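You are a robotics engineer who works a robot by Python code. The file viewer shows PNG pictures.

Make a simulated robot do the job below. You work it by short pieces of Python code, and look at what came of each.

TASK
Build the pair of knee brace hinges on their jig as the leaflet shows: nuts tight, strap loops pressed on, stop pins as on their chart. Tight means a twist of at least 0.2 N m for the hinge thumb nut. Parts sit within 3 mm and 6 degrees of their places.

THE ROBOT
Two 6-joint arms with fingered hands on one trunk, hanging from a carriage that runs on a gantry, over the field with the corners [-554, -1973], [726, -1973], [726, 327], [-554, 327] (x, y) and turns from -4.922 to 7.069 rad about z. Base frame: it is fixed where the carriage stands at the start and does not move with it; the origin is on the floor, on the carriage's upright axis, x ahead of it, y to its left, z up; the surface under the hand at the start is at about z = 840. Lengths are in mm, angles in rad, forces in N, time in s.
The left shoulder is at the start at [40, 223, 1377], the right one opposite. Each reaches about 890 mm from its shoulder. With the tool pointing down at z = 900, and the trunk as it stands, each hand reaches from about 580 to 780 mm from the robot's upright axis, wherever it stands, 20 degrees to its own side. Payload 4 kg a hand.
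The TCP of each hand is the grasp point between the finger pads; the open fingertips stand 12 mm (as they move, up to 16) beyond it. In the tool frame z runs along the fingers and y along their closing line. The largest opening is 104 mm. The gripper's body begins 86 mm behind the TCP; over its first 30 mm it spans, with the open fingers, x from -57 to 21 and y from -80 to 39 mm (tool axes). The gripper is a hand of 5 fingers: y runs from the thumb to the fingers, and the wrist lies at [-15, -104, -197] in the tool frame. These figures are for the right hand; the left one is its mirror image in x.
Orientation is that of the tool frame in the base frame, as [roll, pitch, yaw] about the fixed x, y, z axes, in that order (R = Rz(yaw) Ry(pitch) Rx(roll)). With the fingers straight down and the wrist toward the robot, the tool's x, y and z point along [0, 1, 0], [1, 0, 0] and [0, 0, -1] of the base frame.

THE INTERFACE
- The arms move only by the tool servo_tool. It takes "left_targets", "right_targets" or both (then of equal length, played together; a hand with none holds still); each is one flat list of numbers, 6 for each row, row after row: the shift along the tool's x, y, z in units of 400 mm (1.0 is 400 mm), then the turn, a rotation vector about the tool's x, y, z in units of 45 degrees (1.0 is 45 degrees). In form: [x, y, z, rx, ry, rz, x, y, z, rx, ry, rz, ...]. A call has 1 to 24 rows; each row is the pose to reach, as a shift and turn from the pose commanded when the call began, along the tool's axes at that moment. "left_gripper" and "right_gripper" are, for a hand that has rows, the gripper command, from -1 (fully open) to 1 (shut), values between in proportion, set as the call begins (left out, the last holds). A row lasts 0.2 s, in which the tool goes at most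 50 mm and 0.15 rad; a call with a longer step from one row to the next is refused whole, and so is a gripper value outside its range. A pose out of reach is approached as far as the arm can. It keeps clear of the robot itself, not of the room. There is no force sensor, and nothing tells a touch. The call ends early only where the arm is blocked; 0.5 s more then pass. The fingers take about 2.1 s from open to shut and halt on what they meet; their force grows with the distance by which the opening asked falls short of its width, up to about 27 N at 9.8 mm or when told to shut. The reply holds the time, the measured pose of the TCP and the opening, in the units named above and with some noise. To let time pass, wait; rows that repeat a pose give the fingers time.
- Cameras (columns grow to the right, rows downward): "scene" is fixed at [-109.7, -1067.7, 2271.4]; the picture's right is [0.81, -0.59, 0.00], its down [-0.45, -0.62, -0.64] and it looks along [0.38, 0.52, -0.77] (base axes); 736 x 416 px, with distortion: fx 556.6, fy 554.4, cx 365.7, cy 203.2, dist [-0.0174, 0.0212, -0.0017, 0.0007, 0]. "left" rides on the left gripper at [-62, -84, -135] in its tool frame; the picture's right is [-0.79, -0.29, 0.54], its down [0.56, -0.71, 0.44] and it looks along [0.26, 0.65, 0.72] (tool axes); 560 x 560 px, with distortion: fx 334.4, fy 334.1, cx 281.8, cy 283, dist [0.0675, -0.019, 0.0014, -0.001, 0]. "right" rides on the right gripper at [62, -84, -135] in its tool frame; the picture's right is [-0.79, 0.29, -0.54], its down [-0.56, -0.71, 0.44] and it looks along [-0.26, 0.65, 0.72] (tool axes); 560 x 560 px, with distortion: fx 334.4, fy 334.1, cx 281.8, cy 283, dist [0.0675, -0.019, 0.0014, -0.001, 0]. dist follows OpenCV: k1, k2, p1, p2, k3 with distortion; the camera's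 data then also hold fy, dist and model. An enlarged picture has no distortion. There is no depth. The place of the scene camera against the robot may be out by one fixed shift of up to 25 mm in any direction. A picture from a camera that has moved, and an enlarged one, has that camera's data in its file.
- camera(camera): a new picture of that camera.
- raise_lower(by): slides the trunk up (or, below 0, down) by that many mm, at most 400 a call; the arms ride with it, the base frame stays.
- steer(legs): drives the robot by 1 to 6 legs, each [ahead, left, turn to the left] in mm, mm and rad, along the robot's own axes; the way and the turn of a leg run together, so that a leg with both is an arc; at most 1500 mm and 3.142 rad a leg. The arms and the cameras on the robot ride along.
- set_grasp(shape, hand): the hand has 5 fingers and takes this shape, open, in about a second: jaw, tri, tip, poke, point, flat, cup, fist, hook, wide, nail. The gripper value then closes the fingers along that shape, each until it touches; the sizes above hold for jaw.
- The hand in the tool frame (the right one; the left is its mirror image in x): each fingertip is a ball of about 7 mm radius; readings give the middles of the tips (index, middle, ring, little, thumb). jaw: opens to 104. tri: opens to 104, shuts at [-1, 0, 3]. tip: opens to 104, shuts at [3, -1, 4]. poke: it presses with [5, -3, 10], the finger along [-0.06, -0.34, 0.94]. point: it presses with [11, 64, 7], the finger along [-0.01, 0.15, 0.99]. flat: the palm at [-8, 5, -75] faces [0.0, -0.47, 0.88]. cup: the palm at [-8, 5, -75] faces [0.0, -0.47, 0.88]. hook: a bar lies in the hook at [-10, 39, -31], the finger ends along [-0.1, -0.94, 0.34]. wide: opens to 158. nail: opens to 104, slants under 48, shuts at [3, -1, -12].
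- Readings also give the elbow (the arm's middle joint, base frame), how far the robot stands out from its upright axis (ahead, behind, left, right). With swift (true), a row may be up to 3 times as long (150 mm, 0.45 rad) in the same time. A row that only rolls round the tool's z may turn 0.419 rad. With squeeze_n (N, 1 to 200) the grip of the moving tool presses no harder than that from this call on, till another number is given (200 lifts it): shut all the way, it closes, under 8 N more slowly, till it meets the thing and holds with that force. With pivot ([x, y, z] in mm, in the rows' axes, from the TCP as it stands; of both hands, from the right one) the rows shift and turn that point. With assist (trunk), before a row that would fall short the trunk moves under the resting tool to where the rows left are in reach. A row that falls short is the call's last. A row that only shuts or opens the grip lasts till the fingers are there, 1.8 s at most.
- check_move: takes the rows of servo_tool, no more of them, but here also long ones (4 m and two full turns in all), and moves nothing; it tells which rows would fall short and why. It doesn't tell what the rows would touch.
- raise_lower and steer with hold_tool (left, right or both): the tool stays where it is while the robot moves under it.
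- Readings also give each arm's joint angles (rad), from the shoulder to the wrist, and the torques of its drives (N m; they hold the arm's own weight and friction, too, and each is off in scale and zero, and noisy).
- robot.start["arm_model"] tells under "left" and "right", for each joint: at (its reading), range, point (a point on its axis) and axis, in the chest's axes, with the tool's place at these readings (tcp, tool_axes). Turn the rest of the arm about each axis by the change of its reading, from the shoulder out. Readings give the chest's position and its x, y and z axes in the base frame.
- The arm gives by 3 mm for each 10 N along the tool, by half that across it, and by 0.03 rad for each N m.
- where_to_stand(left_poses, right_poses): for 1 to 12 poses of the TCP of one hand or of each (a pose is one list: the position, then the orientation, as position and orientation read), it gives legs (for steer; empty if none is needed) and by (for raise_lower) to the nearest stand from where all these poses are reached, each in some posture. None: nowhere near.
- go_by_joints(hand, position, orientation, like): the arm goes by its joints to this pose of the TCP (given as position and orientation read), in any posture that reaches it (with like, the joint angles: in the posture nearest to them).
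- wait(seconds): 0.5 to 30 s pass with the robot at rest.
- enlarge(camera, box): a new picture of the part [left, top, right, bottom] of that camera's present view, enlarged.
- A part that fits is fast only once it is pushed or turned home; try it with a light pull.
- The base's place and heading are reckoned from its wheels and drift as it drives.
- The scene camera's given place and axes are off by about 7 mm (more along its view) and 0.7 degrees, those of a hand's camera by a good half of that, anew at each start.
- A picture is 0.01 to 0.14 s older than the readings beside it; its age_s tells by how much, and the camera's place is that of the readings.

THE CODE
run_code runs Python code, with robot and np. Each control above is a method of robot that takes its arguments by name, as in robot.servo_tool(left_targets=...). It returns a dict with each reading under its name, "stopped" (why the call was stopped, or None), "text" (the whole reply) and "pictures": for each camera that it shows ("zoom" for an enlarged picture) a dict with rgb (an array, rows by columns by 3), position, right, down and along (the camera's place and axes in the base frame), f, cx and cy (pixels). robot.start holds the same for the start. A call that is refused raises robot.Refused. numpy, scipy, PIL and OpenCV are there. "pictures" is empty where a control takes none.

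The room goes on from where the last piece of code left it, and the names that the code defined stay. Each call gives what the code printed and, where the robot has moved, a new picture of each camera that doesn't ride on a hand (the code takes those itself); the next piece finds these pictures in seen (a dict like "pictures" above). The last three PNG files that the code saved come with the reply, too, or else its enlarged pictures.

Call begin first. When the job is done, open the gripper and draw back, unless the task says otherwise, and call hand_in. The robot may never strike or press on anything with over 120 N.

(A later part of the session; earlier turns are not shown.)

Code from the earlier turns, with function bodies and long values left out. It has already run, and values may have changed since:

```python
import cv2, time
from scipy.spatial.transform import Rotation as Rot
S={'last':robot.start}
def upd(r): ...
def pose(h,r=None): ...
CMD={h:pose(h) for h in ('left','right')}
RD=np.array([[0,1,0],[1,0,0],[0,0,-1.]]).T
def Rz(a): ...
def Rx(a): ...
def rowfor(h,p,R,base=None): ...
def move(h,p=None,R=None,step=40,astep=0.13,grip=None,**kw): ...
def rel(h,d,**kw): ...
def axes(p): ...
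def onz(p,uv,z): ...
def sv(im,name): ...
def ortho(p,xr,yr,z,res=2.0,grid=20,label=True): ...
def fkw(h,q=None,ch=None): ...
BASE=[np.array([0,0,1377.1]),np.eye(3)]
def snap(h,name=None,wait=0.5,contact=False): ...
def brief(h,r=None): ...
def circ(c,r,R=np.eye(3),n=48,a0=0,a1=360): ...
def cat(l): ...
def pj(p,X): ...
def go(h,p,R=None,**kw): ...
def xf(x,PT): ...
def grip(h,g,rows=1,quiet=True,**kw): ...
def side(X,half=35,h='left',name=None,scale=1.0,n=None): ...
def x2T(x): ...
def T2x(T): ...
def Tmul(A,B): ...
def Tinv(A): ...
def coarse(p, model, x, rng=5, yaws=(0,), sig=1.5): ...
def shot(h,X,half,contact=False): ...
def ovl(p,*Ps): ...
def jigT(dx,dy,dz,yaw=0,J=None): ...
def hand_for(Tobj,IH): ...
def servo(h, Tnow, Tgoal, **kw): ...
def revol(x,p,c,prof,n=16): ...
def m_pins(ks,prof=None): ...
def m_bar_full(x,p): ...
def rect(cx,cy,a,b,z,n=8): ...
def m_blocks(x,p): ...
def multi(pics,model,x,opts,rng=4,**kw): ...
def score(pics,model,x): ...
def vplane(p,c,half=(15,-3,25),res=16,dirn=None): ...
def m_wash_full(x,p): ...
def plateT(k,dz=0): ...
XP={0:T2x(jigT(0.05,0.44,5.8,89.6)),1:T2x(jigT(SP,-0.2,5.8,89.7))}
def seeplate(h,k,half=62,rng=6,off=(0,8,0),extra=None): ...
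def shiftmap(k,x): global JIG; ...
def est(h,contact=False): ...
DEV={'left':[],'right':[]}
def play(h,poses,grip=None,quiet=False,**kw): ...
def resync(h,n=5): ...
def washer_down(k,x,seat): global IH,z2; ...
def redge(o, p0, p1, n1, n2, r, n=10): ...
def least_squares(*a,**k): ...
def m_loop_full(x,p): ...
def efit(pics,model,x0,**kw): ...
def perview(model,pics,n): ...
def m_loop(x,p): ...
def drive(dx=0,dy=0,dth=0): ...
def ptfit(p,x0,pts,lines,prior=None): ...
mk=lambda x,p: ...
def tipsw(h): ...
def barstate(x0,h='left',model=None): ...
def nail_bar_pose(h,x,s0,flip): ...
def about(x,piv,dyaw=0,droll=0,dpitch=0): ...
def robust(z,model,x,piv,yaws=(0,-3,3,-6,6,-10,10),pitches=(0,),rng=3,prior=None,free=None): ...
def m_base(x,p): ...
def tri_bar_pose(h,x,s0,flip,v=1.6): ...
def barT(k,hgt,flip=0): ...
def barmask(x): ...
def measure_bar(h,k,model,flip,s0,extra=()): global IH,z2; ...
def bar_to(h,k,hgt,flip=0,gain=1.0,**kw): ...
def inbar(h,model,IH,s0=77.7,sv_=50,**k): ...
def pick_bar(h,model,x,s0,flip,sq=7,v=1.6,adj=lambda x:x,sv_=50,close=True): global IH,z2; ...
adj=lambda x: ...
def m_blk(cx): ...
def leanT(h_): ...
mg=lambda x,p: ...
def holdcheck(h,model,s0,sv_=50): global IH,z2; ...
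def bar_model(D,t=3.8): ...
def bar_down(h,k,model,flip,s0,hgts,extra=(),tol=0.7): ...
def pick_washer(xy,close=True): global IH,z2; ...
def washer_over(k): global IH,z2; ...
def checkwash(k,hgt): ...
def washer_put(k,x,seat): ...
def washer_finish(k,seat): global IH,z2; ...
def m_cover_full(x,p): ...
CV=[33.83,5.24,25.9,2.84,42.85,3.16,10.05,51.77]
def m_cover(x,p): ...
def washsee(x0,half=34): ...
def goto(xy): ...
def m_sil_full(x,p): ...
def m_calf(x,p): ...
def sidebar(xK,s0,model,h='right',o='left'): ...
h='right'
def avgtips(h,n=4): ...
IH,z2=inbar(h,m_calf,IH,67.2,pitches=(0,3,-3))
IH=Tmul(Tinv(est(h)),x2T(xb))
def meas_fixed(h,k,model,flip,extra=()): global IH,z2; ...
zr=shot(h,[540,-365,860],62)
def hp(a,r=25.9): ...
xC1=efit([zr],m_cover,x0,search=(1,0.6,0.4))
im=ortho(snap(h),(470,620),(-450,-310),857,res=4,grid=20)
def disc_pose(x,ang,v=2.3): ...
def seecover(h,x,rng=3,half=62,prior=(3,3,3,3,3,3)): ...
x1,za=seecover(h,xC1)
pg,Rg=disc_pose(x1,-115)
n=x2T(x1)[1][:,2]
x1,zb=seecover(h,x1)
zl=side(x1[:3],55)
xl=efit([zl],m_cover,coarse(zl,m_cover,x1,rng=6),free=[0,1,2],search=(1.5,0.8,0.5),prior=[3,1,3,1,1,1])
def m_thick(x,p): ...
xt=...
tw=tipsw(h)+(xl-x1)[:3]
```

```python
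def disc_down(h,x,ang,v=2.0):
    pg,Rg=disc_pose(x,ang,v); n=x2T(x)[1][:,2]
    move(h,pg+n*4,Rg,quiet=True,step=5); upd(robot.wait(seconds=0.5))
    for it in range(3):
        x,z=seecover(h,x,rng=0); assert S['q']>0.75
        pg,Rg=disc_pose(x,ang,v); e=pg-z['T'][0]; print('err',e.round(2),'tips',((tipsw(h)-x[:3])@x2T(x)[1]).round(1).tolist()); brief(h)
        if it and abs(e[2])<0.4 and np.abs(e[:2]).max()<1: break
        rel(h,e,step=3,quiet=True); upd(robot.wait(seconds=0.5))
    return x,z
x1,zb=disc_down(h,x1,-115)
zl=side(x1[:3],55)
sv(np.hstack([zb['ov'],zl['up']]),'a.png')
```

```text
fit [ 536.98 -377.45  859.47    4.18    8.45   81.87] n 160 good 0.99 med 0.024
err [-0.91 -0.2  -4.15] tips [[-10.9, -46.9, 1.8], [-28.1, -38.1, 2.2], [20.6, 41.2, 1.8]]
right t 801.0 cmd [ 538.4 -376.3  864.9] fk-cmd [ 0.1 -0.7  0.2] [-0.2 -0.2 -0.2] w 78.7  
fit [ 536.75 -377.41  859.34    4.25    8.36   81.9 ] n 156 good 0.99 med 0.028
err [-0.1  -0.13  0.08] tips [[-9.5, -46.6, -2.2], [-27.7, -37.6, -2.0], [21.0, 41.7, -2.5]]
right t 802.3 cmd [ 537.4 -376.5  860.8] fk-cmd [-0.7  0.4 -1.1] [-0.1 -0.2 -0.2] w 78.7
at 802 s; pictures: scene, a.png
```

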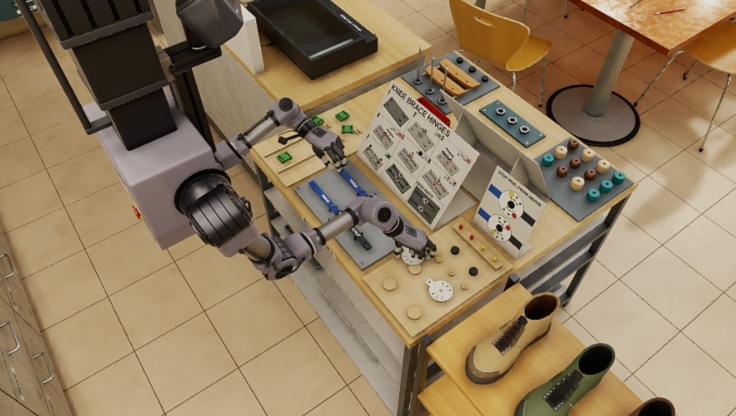

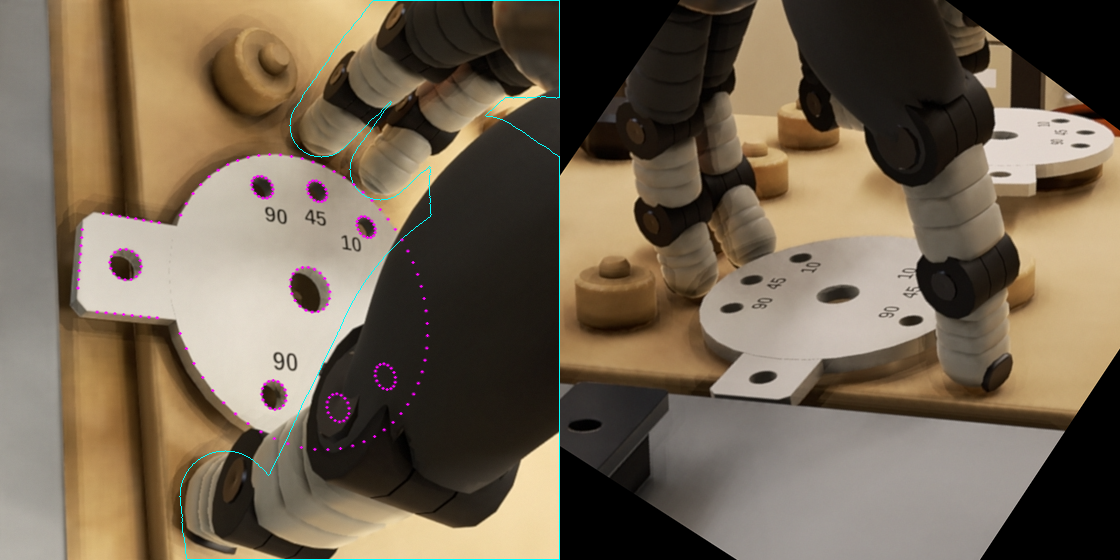

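```python
def incover(h,rng=2):
    global IH,z2
    x=T2x(Tmul(est(h),IH)); x1,z=seecover(h,x,rng=rng)
    IH2=Tmul(Tinv(z['T']),x2T(x1)); t=(tipsw(h)-x1[:3])@x2T(x1)[1]
    print('change',(IH2[0]-IH[0]).round(2),np.degrees(Rot.from_matrix(IH2[1]@IH[1].T).as_rotvec()).round(2),'tips r',np.hypot(t[:,0],t[:,1]).round(1),'z',t[:,2].round(1),'w',S['last'][h+'_width'])
    IH=IH2; z['x']=x1; z2=z; return x1
grip(h,1.0,squeeze_n=8,quiet=False); brief(h)
IH=Tmul(Tinv(est(h)),x2T(x1)); incover(h); a=z2['ov']
rel(h,x2T(x1)[1][:,2]*8,step=2,quiet=True); upd(robot.wait(seconds=0.5)); incover(h)
zl=side(z2['x'][:3],55)
sv(np.hstack([a,z2['ov'],zl['up']]),'a.png')
```

```text
grip 1.0 w 61.7 [[9.2, 37.3, 3.5], [-10.4, 37.0, 4.5], [-26.9, -5.2, -66.7], [-42.9, -8.8, -69.8], [-0.4, -40.2, 3.3]]
right t 805.2 cmd [ 537.4 -376.5  860.8] fk-cmd [0.5 0.4 0.2] [-0.1 -0.3 -0.2] w 61.7  
fit [ 535.79 -377.06  859.27    4.31    8.85   81.5 ] n 140 good 0.99 med 0.031
change [-0.22 -1.    0.1 ] [-0.09 -0.47  0.42] tips r [39.8 39.3 39. ] z [-1.  -2.2 -2.1] w 61.7
fit [ 536.23 -376.15  867.05    4.49    9.11   81.53] n 141 good 0.97 med 0.028
change [-0.06 -0.15 -0.01] [ 0.03 -0.29 -0.01] tips r [40.  39.4 38.9] z [-1.  -2.3 -2.2] w 61.7
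at 807 s; pictures: scene, a.png
```

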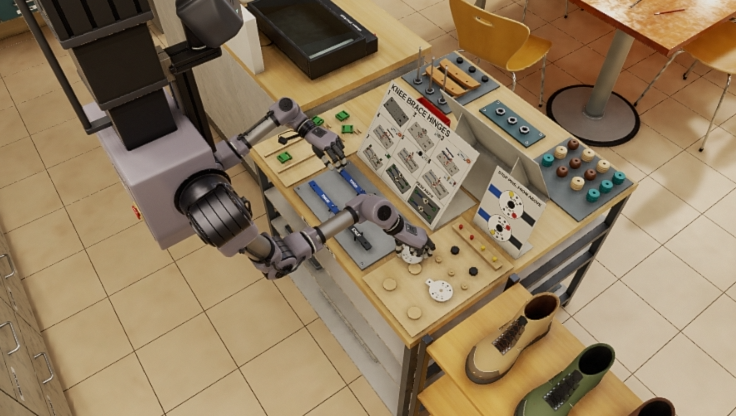

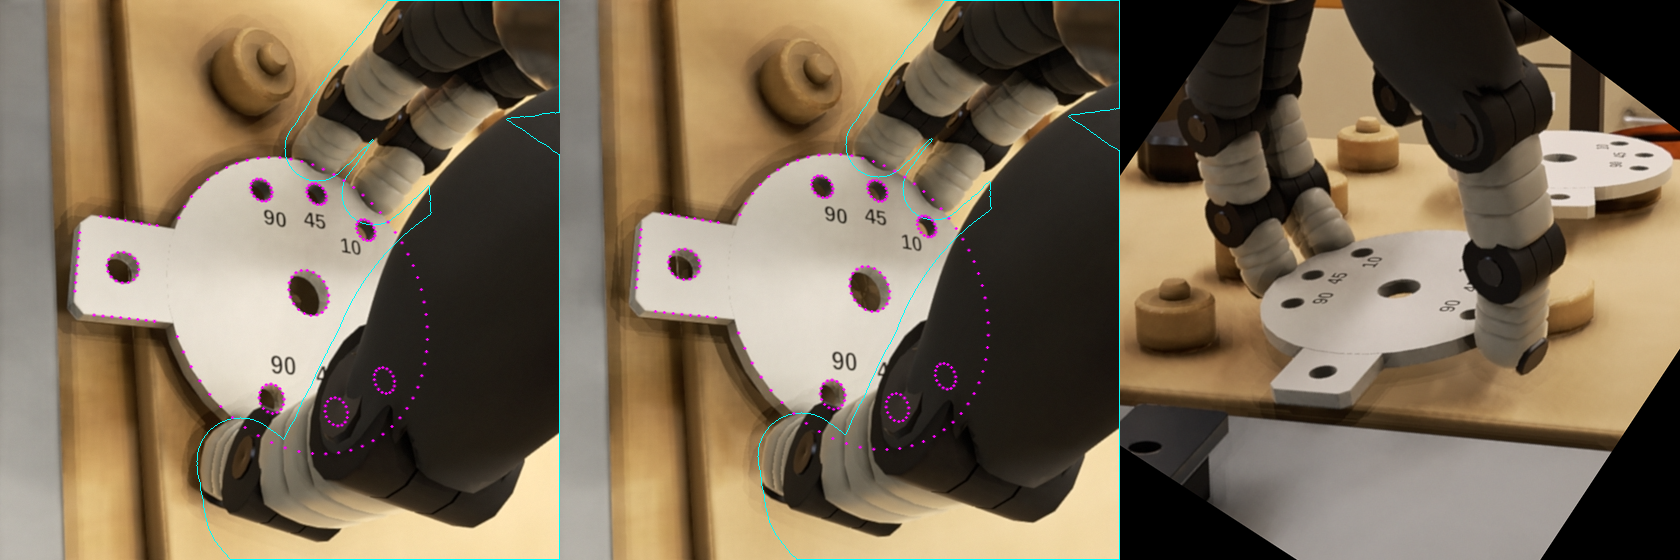

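```python
rel(h,[0,0,38],step=6,quiet=True); upd(robot.wait(seconds=0.5)); x=incover(h)
servo(h,x2T(x),x2T(np.r_[x[0],x[1],908,0,0,89.2]),quiet=True,astep=0.05); upd(robot.wait(seconds=0.5)); x=incover(h)
assert S['q']>0.8
k=1
goto(BASE[0][:2]+[555,-165]-x[:2]); x=incover(h)
def covmask(x): return [xf(x,cat([circ([0,0,0],36),circ([0,0,-4],36)]))[0],xf(x,cat([rect(42,0,12,12.5,0),rect(42,0,12,12.5,-4)]))[0]]
def stackmask(k): return barmask(T2x(barT(k,5.25)))+barmask(T2x(barT(k,10.5,180)))+[np.vstack([circ(XP[k][:3]+[0,0,1],18)[0],circ(XP[k][:3]+[0,0,11],18)[0]])]
xp,z=seeplate(h,k,extra=covmask(x)+stackmask(k)); print(xp-XP[k]); sv(z['ov'],'a.png')
```

```text
fit [ 536.57 -375.78  904.78    4.09    9.25   80.58] n 142 good 0.95 med 0.04
change [0.47 0.02 0.32] [-0.27  0.02  0.94] tips r [39.8 39.5 38.9] z [-0.9 -2.1 -1.8] w 61.6
fit [ 536.42 -375.92  907.74   -0.1     0.39   89.71] n 141 good 0.96 med 0.038
change [-0.31 -0.02  0.21] [-0.27 -0.3  -0.48] tips r [39.9 39.4 39.4] z [-0.8 -2.1 -0.3] w 63.3
base [  15.   107.7 1377.1] 0.29
fit [ 555.35 -165.21  908.16    0.38    0.22   90.16] n 143 good 0.94 med 0.025
change [-0.1  -0.05 -0.4 ] [ 0.52 -0.03 -0.25] tips r [40.  39.5 39. ] z [-0.8 -2.2 -1.8] w 61.0
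fit [ 556.15 -122.61  859.8     0.      0.     88.93] n 101 good 1.0 med 0.025
[ 0.741  0.318  0.414  0.     0.    -0.062]
at 814 s; pictures: scene, a.png
```

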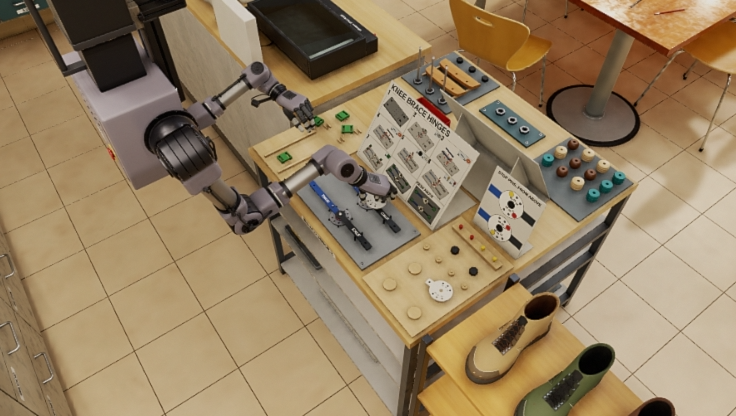

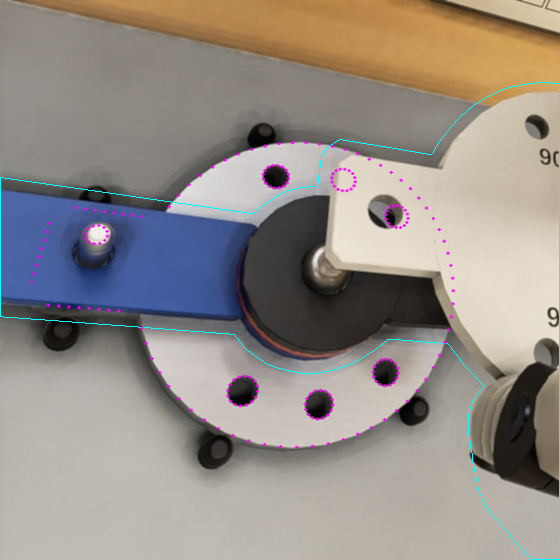

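```python
shiftmap(k,xp)
def meas_cover(h,k,free=(0,1,5)):
    global IH,z2
    x=T2x(Tmul(est(h),IH)); z=shot(h,x[:3]+x2T(x)[1]@[14,0,-6],56)
    xc=efit([z],m_cover,x,search=(1.2,0.6,0.4),prior=[3,3,2,2,2,3],verbose=False); qc=S['q']
    zq=dict(z); zq['mask']=z['mask'].copy()
    for P in covmask(xc)+stackmask(k): cv2.fillConvexPoly(zq['mask'],cv2.convexHull(pj(z,P).astype(np.int32)),0)
    pin=circ(XP[k][:3]+x2T(XP[k])[1]@[43.1,0,14.3],4)[0]
    if xc[2]-XP[k][2]>26: pass
    xp_=efit([zq],m_base,XP[k],free=list(free),search=(1.2,0.6,0.4),prior=[1.5,1.5,0.6,1,1,0.2],verbose=False); qp=S['q']
    IH=Tmul(Tinv(z['T']),x2T(xc)); z['x']=xc; z['xp']=xp_; z['ov']=ovl(zq,m_cover(xc,z)[0],m_base(xp_,z)[0]); z2=z
    d=xc-xp_; print('cover-plate',d.round(2),'plate-map',(xp_-XP[k])[[0,1,5]].round(2),'q',round(qc,2),round(qp,2)); return d
z2['xp']=XP[k]; bar_to(h,k,40,0); d=meas_cover(h,k); a=z2['ov']
bar_to(h,k,29,0,gain=0.8); d=meas_cover(h,k)
zl=side(XP[k][:3]+[0,10,15],45)
sv(np.hstack([a,z2['ov'],zl['up']]),'a.png'); brief(h)
```

```text
map shift [0.74 0.32 0.41]
cover-plate [ 0.13 -8.3  41.76  0.03 -0.04  0.27] plate-map [ 0.09 -0.25  0.  ] q 0.95 1.0
cover-plate [ 0.09 -8.41 41.75  0.04 -0.06  0.27] plate-map [ 0.13 -0.14 -0.  ] q 0.96 1.0
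right t 817.9 cmd [ 557.7 -115.5  889. ] fk-cmd [  0.3 -15.2  14.6] [0.  0.1 0.5] w 61.0
at 818 s; pictures: scene, a.png
```

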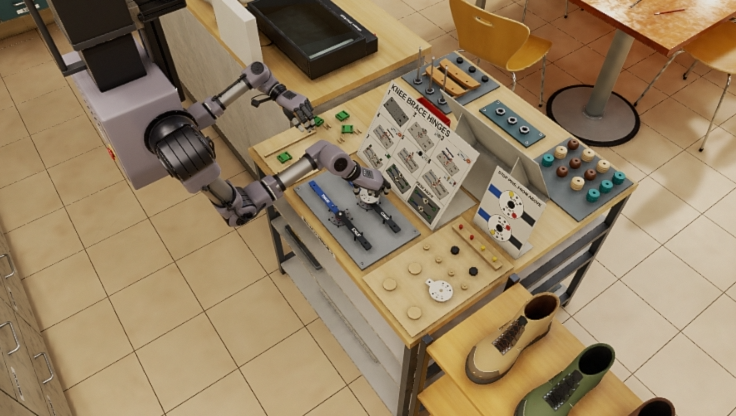

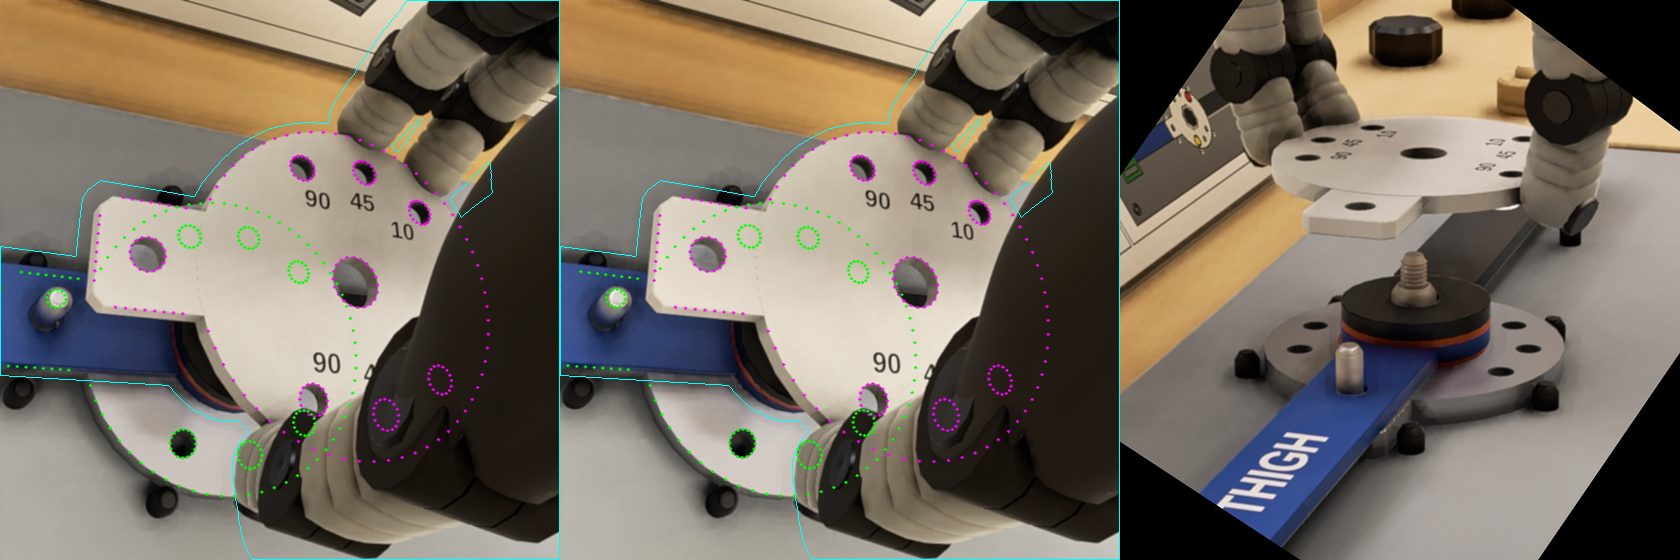

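```python
print(CMD[h][0], fkw(h)[0], pose(h)[0])
print(robot.check_move(right_targets=[0,0,0,0,0,0])['text'][:900])
```

```text
[ 557.732 -115.506  888.965] [ 558.017 -130.664  903.518] [ 558.1 -130.6  902.8]
every row is in reach
right fingertips at the last pose, as now bent (base frame): [[595.0, -138.0, 899.0], [587.0, -155.0, 899.0], [540.0, -153.0, 968.0], [532.0, -167.0, 972.0], [522.0, -113.0, 899.0]]
at 818 s; pictures: scene
```

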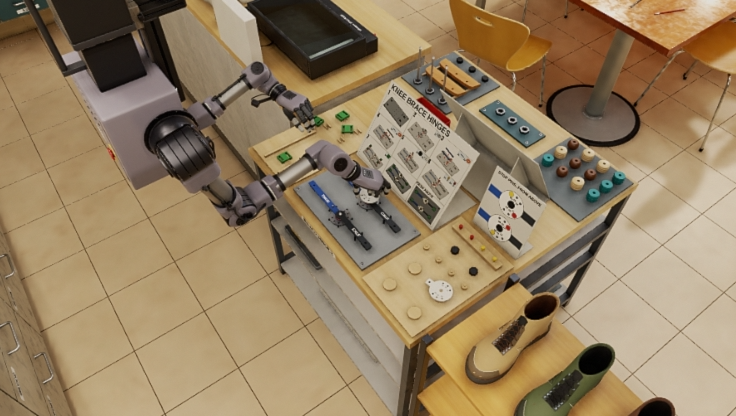

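```python
def hardsync(h,n=4):
    P=[];Q=[]
    for i in range(n):
        upd(robot.wait(seconds=0.5)); f=fkw(h); m=pose(h); P+= [f[0],m[0]]; Q+=[f[1],m[1]]
    CMD[h]=(np.mean(P,0),Rot.from_matrix(np.array(Q)).mean().as_matrix()); DEV[h].clear()
def _play(h,poses,grip=None,quiet=False,**kw):
    r=None
    while poses:
        ch,poses=poses[:24],poses[24:]
        rows=[]
        for p,R in ch: rows+=rowfor(h,p,R)
        a={h+'_targets':[float(x) for x in rows]}
        if grip is not None: a[h+'_gripper']=float(grip)
        r=upd(robot.servo_tool(**a,**kw))
        CMD[h]=(np.array(ch[-1][0],float),ch[-1][1])
        if r['stopped'] or 'short' in r['text']:
            print('STOPPED/SHORT',r['stopped']); print(r['text'][:500]); hardsync(h,2); raise RuntimeError('short')
    if not quiet: brief(h)
    return r
hardsync(h); print(CMD[h][0])
rel(h,[0,-72,5],quiet=True,step=20)
drive(0,75); x=incover(h)
print(CMD[h][0]-BASE[0])
xp,z=seeplate(h,k,extra=covmask(x)+stackmask(k),rng=4); print(xp-XP[k]); sv(z['ov'],'a.png')
```

```text
[ 558.059 -130.632  903.209]
base [  14.2  182.2 1377.1] 0.29
fit [ 555.54 -128.55  906.24    0.05   -0.03   89.24] n 142 good 0.94 med 0.028
change [ 0. -0. -0.] [ 0.02 -0.02 -0.03] tips r [40.  39.4 39. ] z [-0.8 -2.2 -1.8] w 61.0
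[ 543.059 -310.332 -468.891]
fit [ 555.99 -123.38  859.82    0.      0.     88.94] n 29 good 1.0 med 0.016
[-0.163 -0.779  0.026  0.     0.     0.005]
at 823 s; pictures: scene, a.png
```

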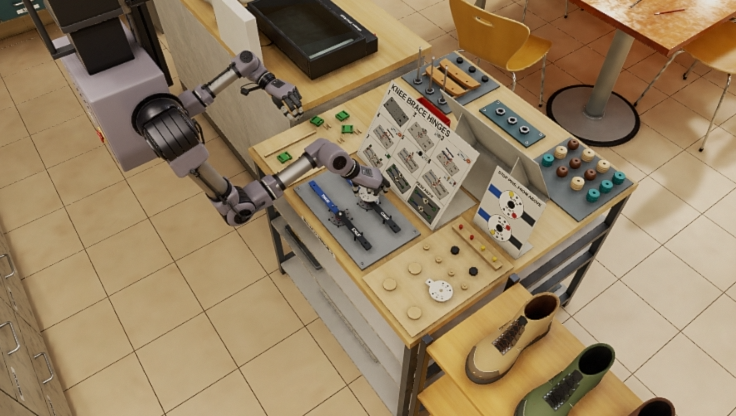

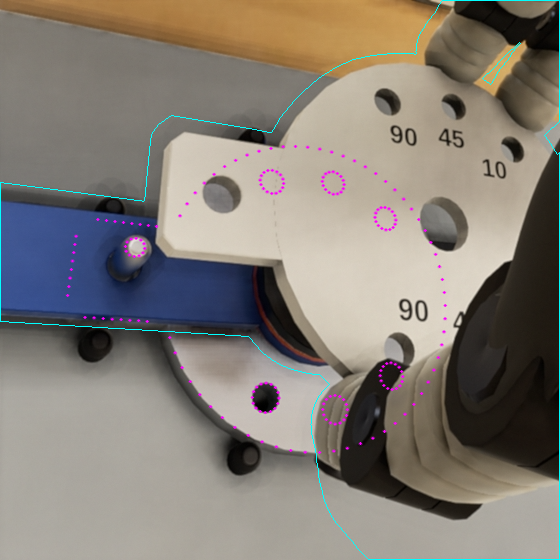

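```python
shiftmap(k,xp); d=meas_cover(h,k)
ims=[]
for hgt in [32,30,24,20]:
    bar_to(h,k,hgt,0,gain=0.9); d=meas_cover(h,k); ims.append(z2['ov'])
    if np.hypot(*d[:2])>0.5 or abs(d[5])>0.5:
        bar_to(h,k,hgt,0,gain=0.8); d=meas_cover(h,k); ims[-1]=z2['ov']
zl=side(XP[k][:3]+[0,10,15],45)
sv(np.hstack(ims[-2:]+[zl['up']]),'a.png'); brief(h)
```

```text
map shift [-0.16 -0.78  0.03]
cover-plate [-0.45 -5.22 46.4   0.03 -0.02  0.31] plate-map [0.   0.03 0.  ] q 0.95 1.0
cover-plate [-0.3  -0.33 31.98  0.04 -0.03  0.09] plate-map [ 0.19 -0.07 -0.  ] q 0.96 1.0
cover-plate [-0.28 -0.15 30.04  0.07  0.06 -0.08] plate-map [ 0.38 -0.08  0.  ] q 0.96 0.93
cover-plate [ 0.65  0.35 24.    0.01 -0.03 -0.02] plate-map [-0.25 -0.29 -0.  ] q 0.96 1.0
cover-plate [ 0.23 -0.57 23.75 -0.38 -1.81  0.04] plate-map [-0.14  0.11  0.  ] q 0.96 1.0
cover-plate [ 0.2  -0.14 20.08 -0.11 -0.24  0.02] plate-map [-0.22  0.23  0.  ] q 0.97 0.88
right t 829.7 cmd [ 557.5 -122.7  882. ] fk-cmd [-0.4  0.5  0.1] [-0.1 -0.1 -0.2] w 61.2
at 830 s; pictures: scene, a.png
```

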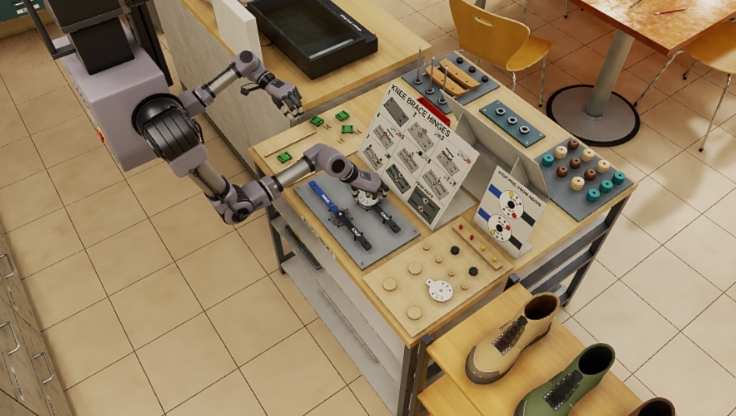

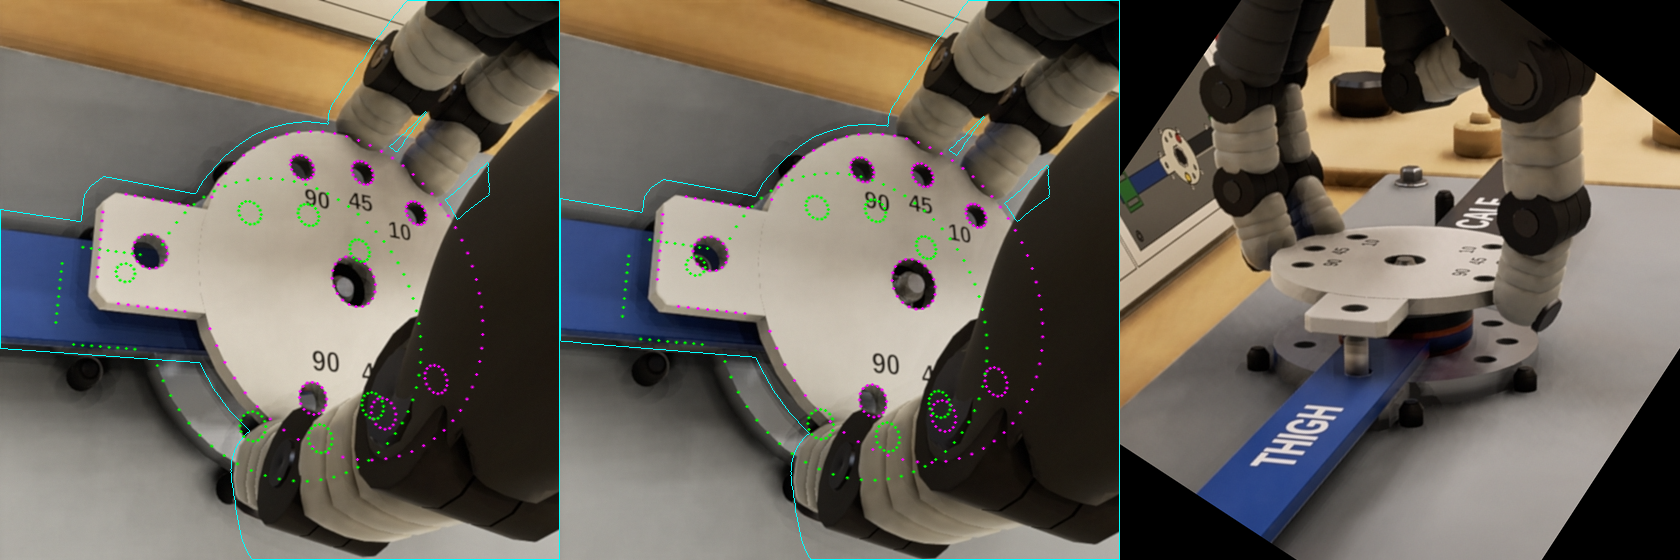

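```python
ims=[]
for dz in [-2,-2,-1.5]:
    rel(h,[0,0,dz],step=1,quiet=True); upd(robot.wait(seconds=0.5)); d=meas_cover(h,k); ims.append(z2['rgb']); brief(h)
    if d[2]<14.9 or abs(d[4])>2.5: break
zl=side(XP[k][:3]+[0,10,15],45)
sv(np.hstack(ims[-2:]+[zl['up']]),'a.png'); print(S['last']['right_fingertips'])
```

```text
cover-plate [ 0.27 -0.24 18.18 -0.09 -0.22  0.02] plate-map [-0.26  0.3   0.  ] q 0.97 0.86
right t 830.9 cmd [ 557.5 -122.7  880. ] fk-cmd [-0.2  0.4  0.7] [-0.2 -0.1 -0.2] w 61.2  
cover-plate [ 0.23  0.01 16.2   0.01  0.01  0.03] plate-map [-0.3   0.14  0.  ] q 0.94 0.86
right t 832.1 cmd [ 557.5 -122.7  878. ] fk-cmd [-0.2  0.7  0.5] [-0.2 -0.1 -0.1] w 61.2  
cover-plate [ 0.1  -0.06 14.69 -0.   -0.01  0.02] plate-map [-0.14  0.21  0.  ] q 0.94 1.0
right t 833.3 cmd [ 557.5 -122.7  876.5] fk-cmd [0.  0.8 0.6] [-0.1 -0.2 -0.2] w 61.2  
[[9.2, 37.3, 3.5], [-10.4, 37.0, 4.5], [-26.9, -5.2, -66.7], [-42.9, -7.4, -70.2], [-0.4, -40.3, 3.1]]
at 833 s; pictures: scene, a.png
```

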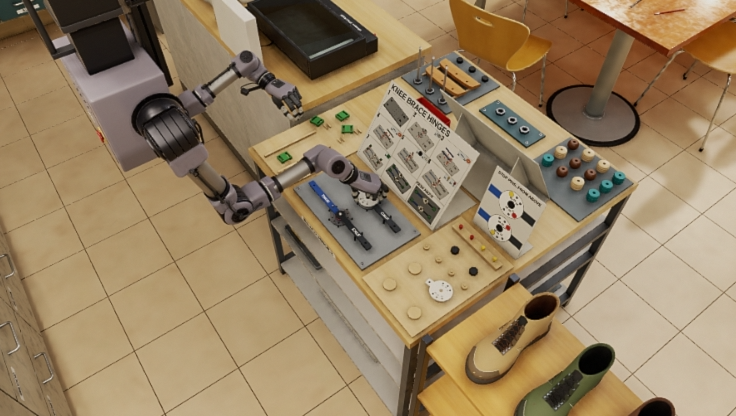

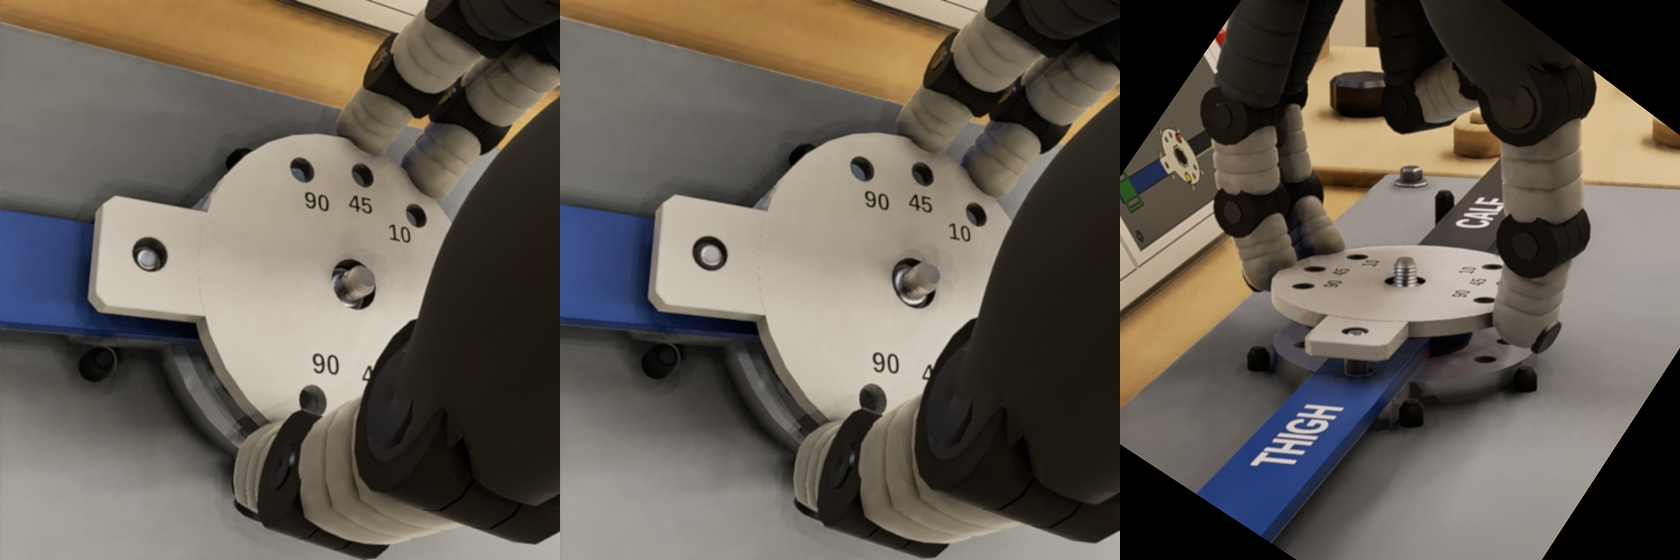

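```python
rel(h,[0,0,-0.5],quiet=True); upd(robot.wait(seconds=0.5)); d=meas_cover(h,k)
grip(h,-0.5); rel(h,[0,0,10],step=4,quiet=True); rel(h,[0,-10,25],quiet=True); upd(robot.wait(seconds=0.5))
xc,z=seecover(h,T2x(barT(k,14.4)),rng=2); print((xc-XP[k]).round(2))
zl=side(XP[k][:3]+[0,10,15],45)
sv(np.hstack([z['ov'],zl['up']]),'a.png')
```

```text
cover-plate [ 0.22  0.02 14.29 -0.01 -0.07  0.04] plate-map [-0.29  0.13  0.  ] q 0.94 1.0
fit [ 555.64 -122.73  873.59    0.02    0.02   89.2 ] n 205 good 0.98 med 0.03
[-0.35  0.65 13.77  0.02  0.02  0.26]
at 838 s; pictures: scene, a.png
```

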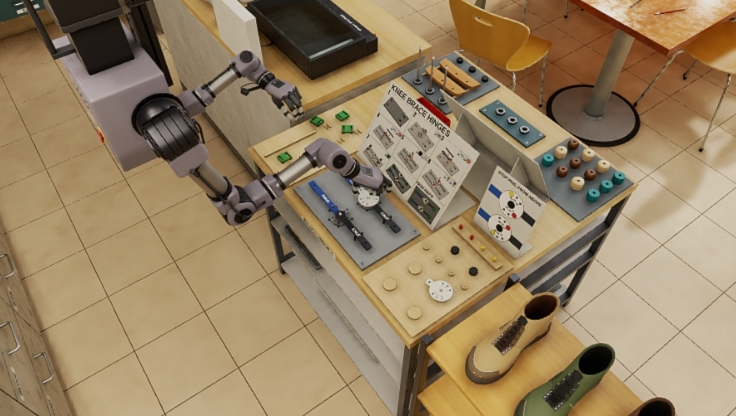

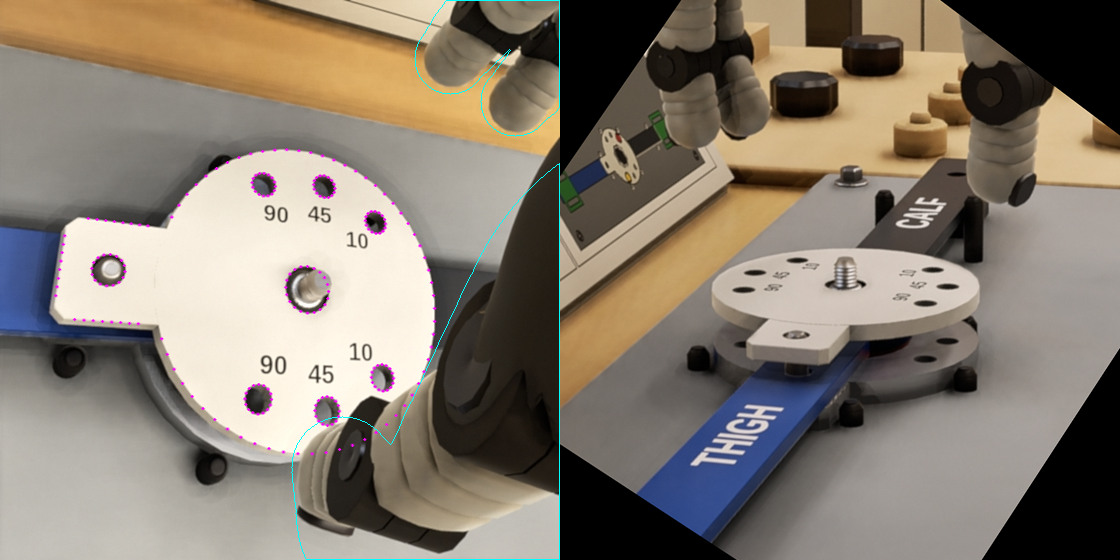

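```python
XC={1:xc.copy()}
rel(h,[0,0,25],quiet=True)
goto([-14,-205])
print(CMD[h][0]); 
x1,za=seecover(h,np.array([526,-520.6,862,0,0,101.]),rng=7)
assert S['q']>0.8
pg,Rg=disc_pose(x1,-115); n=x2T(x1)[1][:,2]
go(h,pg+n*16,Rg,quiet=True,step=15); upd(robot.wait(seconds=0.5))
x1,zb=seecover(h,x1)
sv(np.hstack([za['ov'],zb['ov']]),'a.png'); brief(h)
```

```text
base [ -14.7 -204.  1377.1] 0.02
[ 527.056 -521.521  936.01 ]
fit [ 524.85 -520.67  863.39   -0.16   -0.14  101.16] n 197 good 0.93 med 0.026
fit [ 524.57 -522.05  862.73    0.18    0.02  101.13] n 163 good 0.98 med 0.026
right t 845.1 cmd [ 524.9 -520.   880.6] fk-cmd [-0.4  1.3 -0.3] [-0.1 -0.1 -0.2] w 77.8
at 845 s; pictures: scene, a.png
```

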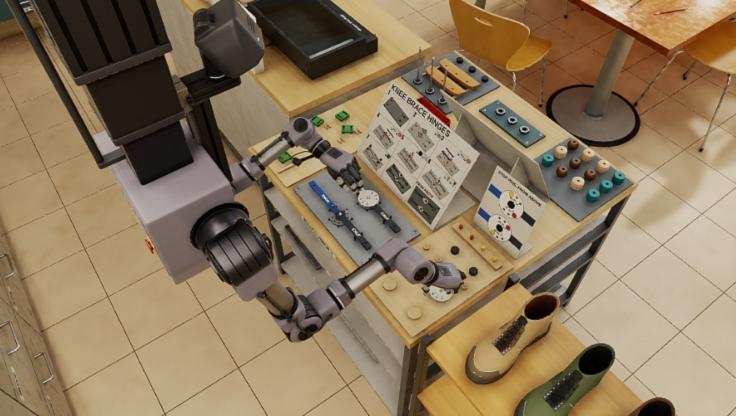

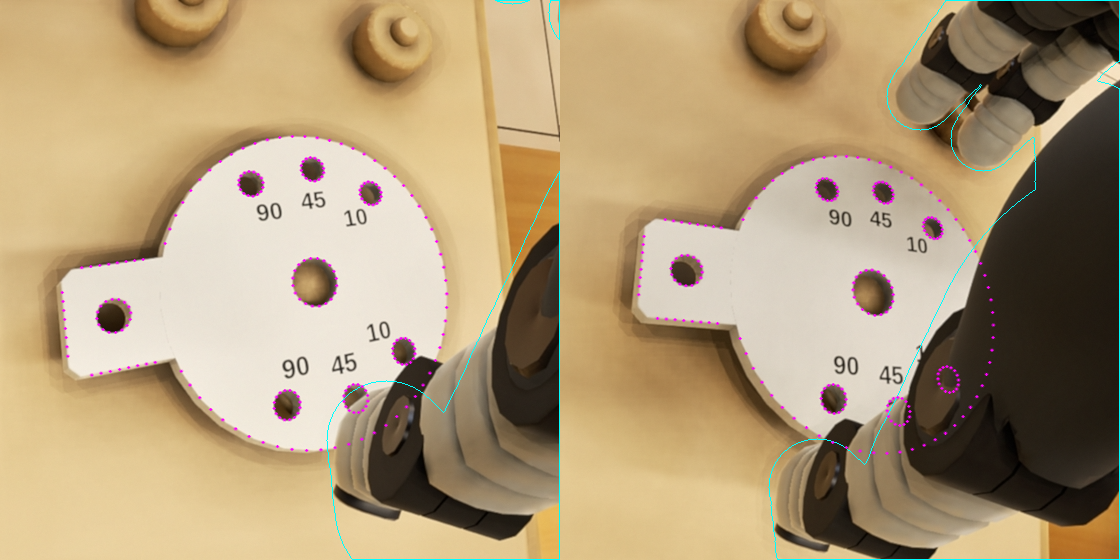

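```python
x1,zb=disc_down(h,x1,-115,v=2.2)
grip(h,1.0,squeeze_n=8,quiet=False); brief(h)
IH=Tmul(Tinv(est(h)),x2T(x1)); incover(h); a=z2['ov']
rel(h,[0,0,8],step=2,quiet=True); upd(robot.wait(seconds=0.5)); incover(h)
zl=side(z2['x'][:3],55)
sv(np.hstack([a,z2['ov'],zl['up']]),'a.png')
```

```text
fit [ 524.26 -521.46  862.92    0.16   -0.08  101.1 ] n 160 good 0.98 med 0.025
err [-0.42  0.49 -3.81] tips [[-10.1, -45.5, 1.8], [-28.6, -38.2, 1.5], [19.9, 41.6, 1.2]]
right t 846.6 cmd [ 524.7 -521.3  868. ] fk-cmd [ 0.6  0.6 -0. ] [-0.3 -0.2 -0.2] w 77.8  
fit [ 524.62 -521.44  862.82    0.14   -0.1   101.13] n 156 good 0.99 med 0.023
err [ 0.39 -0.07 -0.17] tips [[-9.4, -44.8, -1.9], [-27.9, -37.5, -2.1], [20.6, 42.3, -2.4]]
right t 847.7 cmd [ 524.3 -520.9  864.2] fk-cmd [0.4 1.1 0.4] [-0.2 -0.2 -0.2] w 77.8  
grip 1.0 w 61.9 [[8.7, 37.8, 4.2], [-10.4, 38.6, 4.0], [-26.7, -6.3, -65.2], [-43.3, -7.9, -70.0], [0.4, -38.9, 3.2]]
right t 850.2 cmd [ 524.3 -520.9  864.2] fk-cmd [0.4 1.1 0.4] [-0.2 -0.2 -0.2] w 61.9  
fit [ 524.55 -521.58  863.15    0.53    1.67  100.8 ] n 134 good 0.97 med 0.023
change [-0.15 -0.03 -0.34] [-0.39 -1.78  0.31] tips r [38.6 39.4 39.3] z [-2.5 -2.8 -2.3] w 61.9
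fit [ 524.17 -522.55  870.71    0.21    0.91  102.22] n 137 good 0.97 med 0.03
change [-0.87 -0.07  0.36] [ 0.03  0.86 -1.43] tips r [38.9 39.3 39.5] z [-2.3 -2.3 -2.2] w 63.5
at 852 s; pictures: scene, a.png
```

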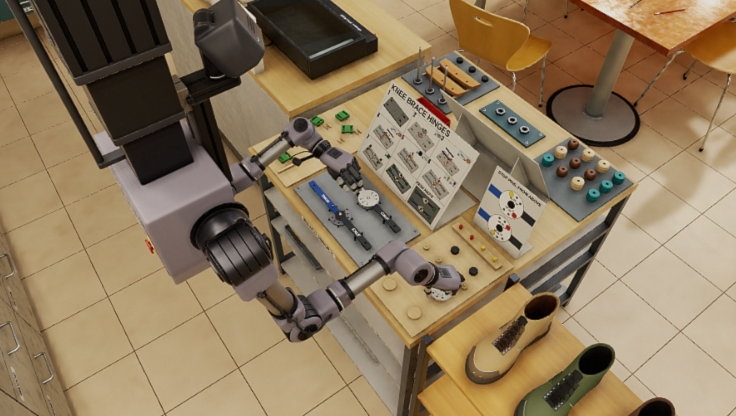

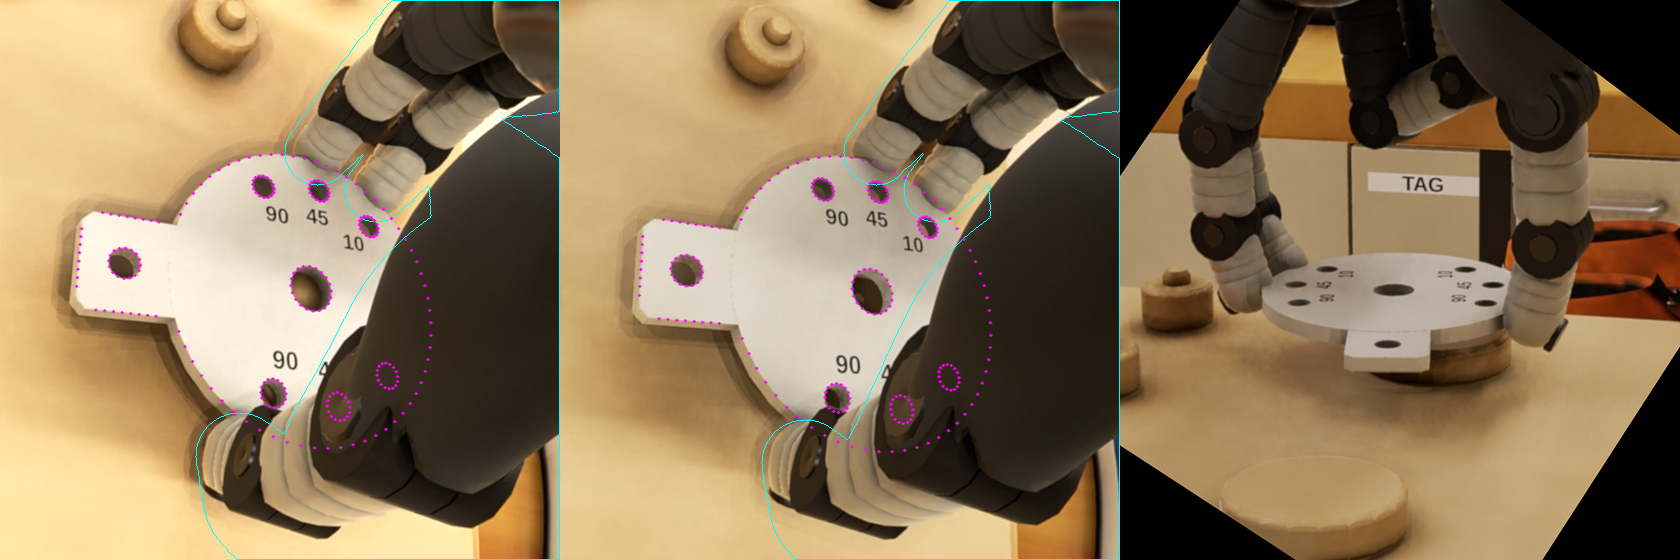

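```python
rel(h,[0,0,37],step=6,quiet=True); upd(robot.wait(seconds=0.5)); x=incover(h)
servo(h,x2T(x),x2T(np.r_[x[0],x[1]-25,908,0,0,89.4]),quiet=True,astep=0.05,step=10); upd(robot.wait(seconds=0.5)); x=incover(h)
assert S['q']>0.8
k=0
goto(BASE[0][:2]+[445,-155]-x[:2]); x=incover(h); print(CMD[h][0]-BASE[0])
xp,z=seeplate(h,k,extra=covmask(x)+stackmask(k)); print(xp-XP[k]); sv(z['ov'],'a.png')
```

```text
fit [ 524.45 -521.56  907.39   -0.08    0.66  100.69] n 135 good 0.96 med 0.039
change [0.85 0.03 0.25] [-0.15  0.3   1.54] tips r [38.7 38.7 39.8] z [-2.2 -2.3 -1.8] w 62.9
fit [ 524.36 -546.69  908.01   -0.08   -0.07   89.42] n 136 good 0.93 med 0.048
change [-0.02  0.03  0.08] [-0.05  0.11  0.  ] tips r [38.6 38.7 39.9] z [-2.1 -2.2 -1.7] w 62.9
base [ -93.4  186.6 1377.1] 0.02
fit [ 445.53 -156.28  908.15    0.23   -0.17   89.91] n 142 good 0.95 med 0.033
change [-0.27 -0.02 -0.22] [ 0.33 -0.05 -0.48] tips r [38.7 40.2 39.8] z [-2.1 -1.6 -2.1] w 62.0
[ 539.137 -341.817 -467.296]
fit [ 443.79 -121.42  859.55    0.      0.     89.42] n 98 good 0.98 med 0.033
[-1.97   0.098 -0.099  0.     0.    -0.069]
at 859 s; pictures: scene, a.png
```

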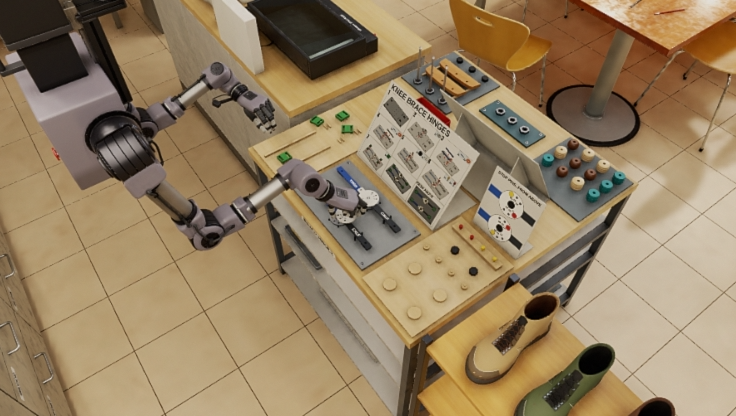

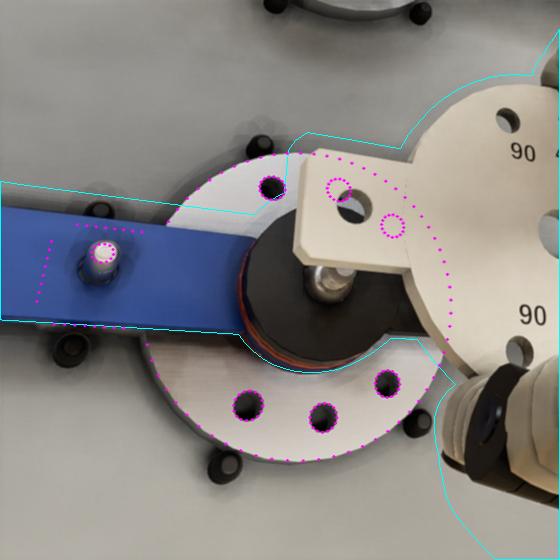

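```python
shiftmap(k,xp); z2['xp']=XP[k]
ims=[]
for hgt in [42,31,24,20]:
    bar_to(h,k,hgt,0,gain=0.95); d=meas_cover(h,k); ims.append(z2['ov'])
    if hgt<40 and (np.hypot(*d[:2])>0.5 or abs(d[5])>0.5):
        bar_to(h,k,hgt,0,gain=0.7); d=meas_cover(h,k); ims[-1]=z2['ov']
zl=side(XP[k][:3]+[0,10,15],45)
sv(np.hstack(ims[-2:]+[zl['up']]),'a.png'); brief(h)
```

```text
map shift [-1.97  0.1  -0.1 ]
cover-plate [ 0.42 -2.71 41.93 -0.28  0.1  -0.8 ] plate-map [-0.12  1.21  0.01] q 0.92 1.0
cover-plate [-0.44  0.28 31.18  0.26 -0.06  0.41] plate-map [0.27 0.58 0.01] q 0.96 1.0
cover-plate [-0.55  0.12 31.11  0.14 -0.04  0.16] plate-map [0.59 0.61 0.  ] q 0.98 1.0
cover-plate [ 0.68 -0.95 23.99 -0.04 -0.02  0.05] plate-map [-0.05  1.5  -0.01] q 0.97 1.0
cover-plate [ 0.38  0.47 23.94 -0.01 -0.    0.02] plate-map [-0.24  0.88 -0.01] q 0.97 1.0
cover-plate [-0.06 -0.51 20.02 -0.08 -0.04  0.62] plate-map [-0.28  1.04  0.  ] q 0.98 1.0
cover-plate [-0.05 -0.54 19.78 -0.02 -0.03  0.2 ] plate-map [-0.34  1.38 -0.  ] q 0.97 1.0
right t 869.8 cmd [ 443.7 -119.3  881. ] fk-cmd [ 0.  -0.3 -0.9] [-0.3 -0.2  0.2] w 62.7
at 870 s; pictures: scene, a.png
```

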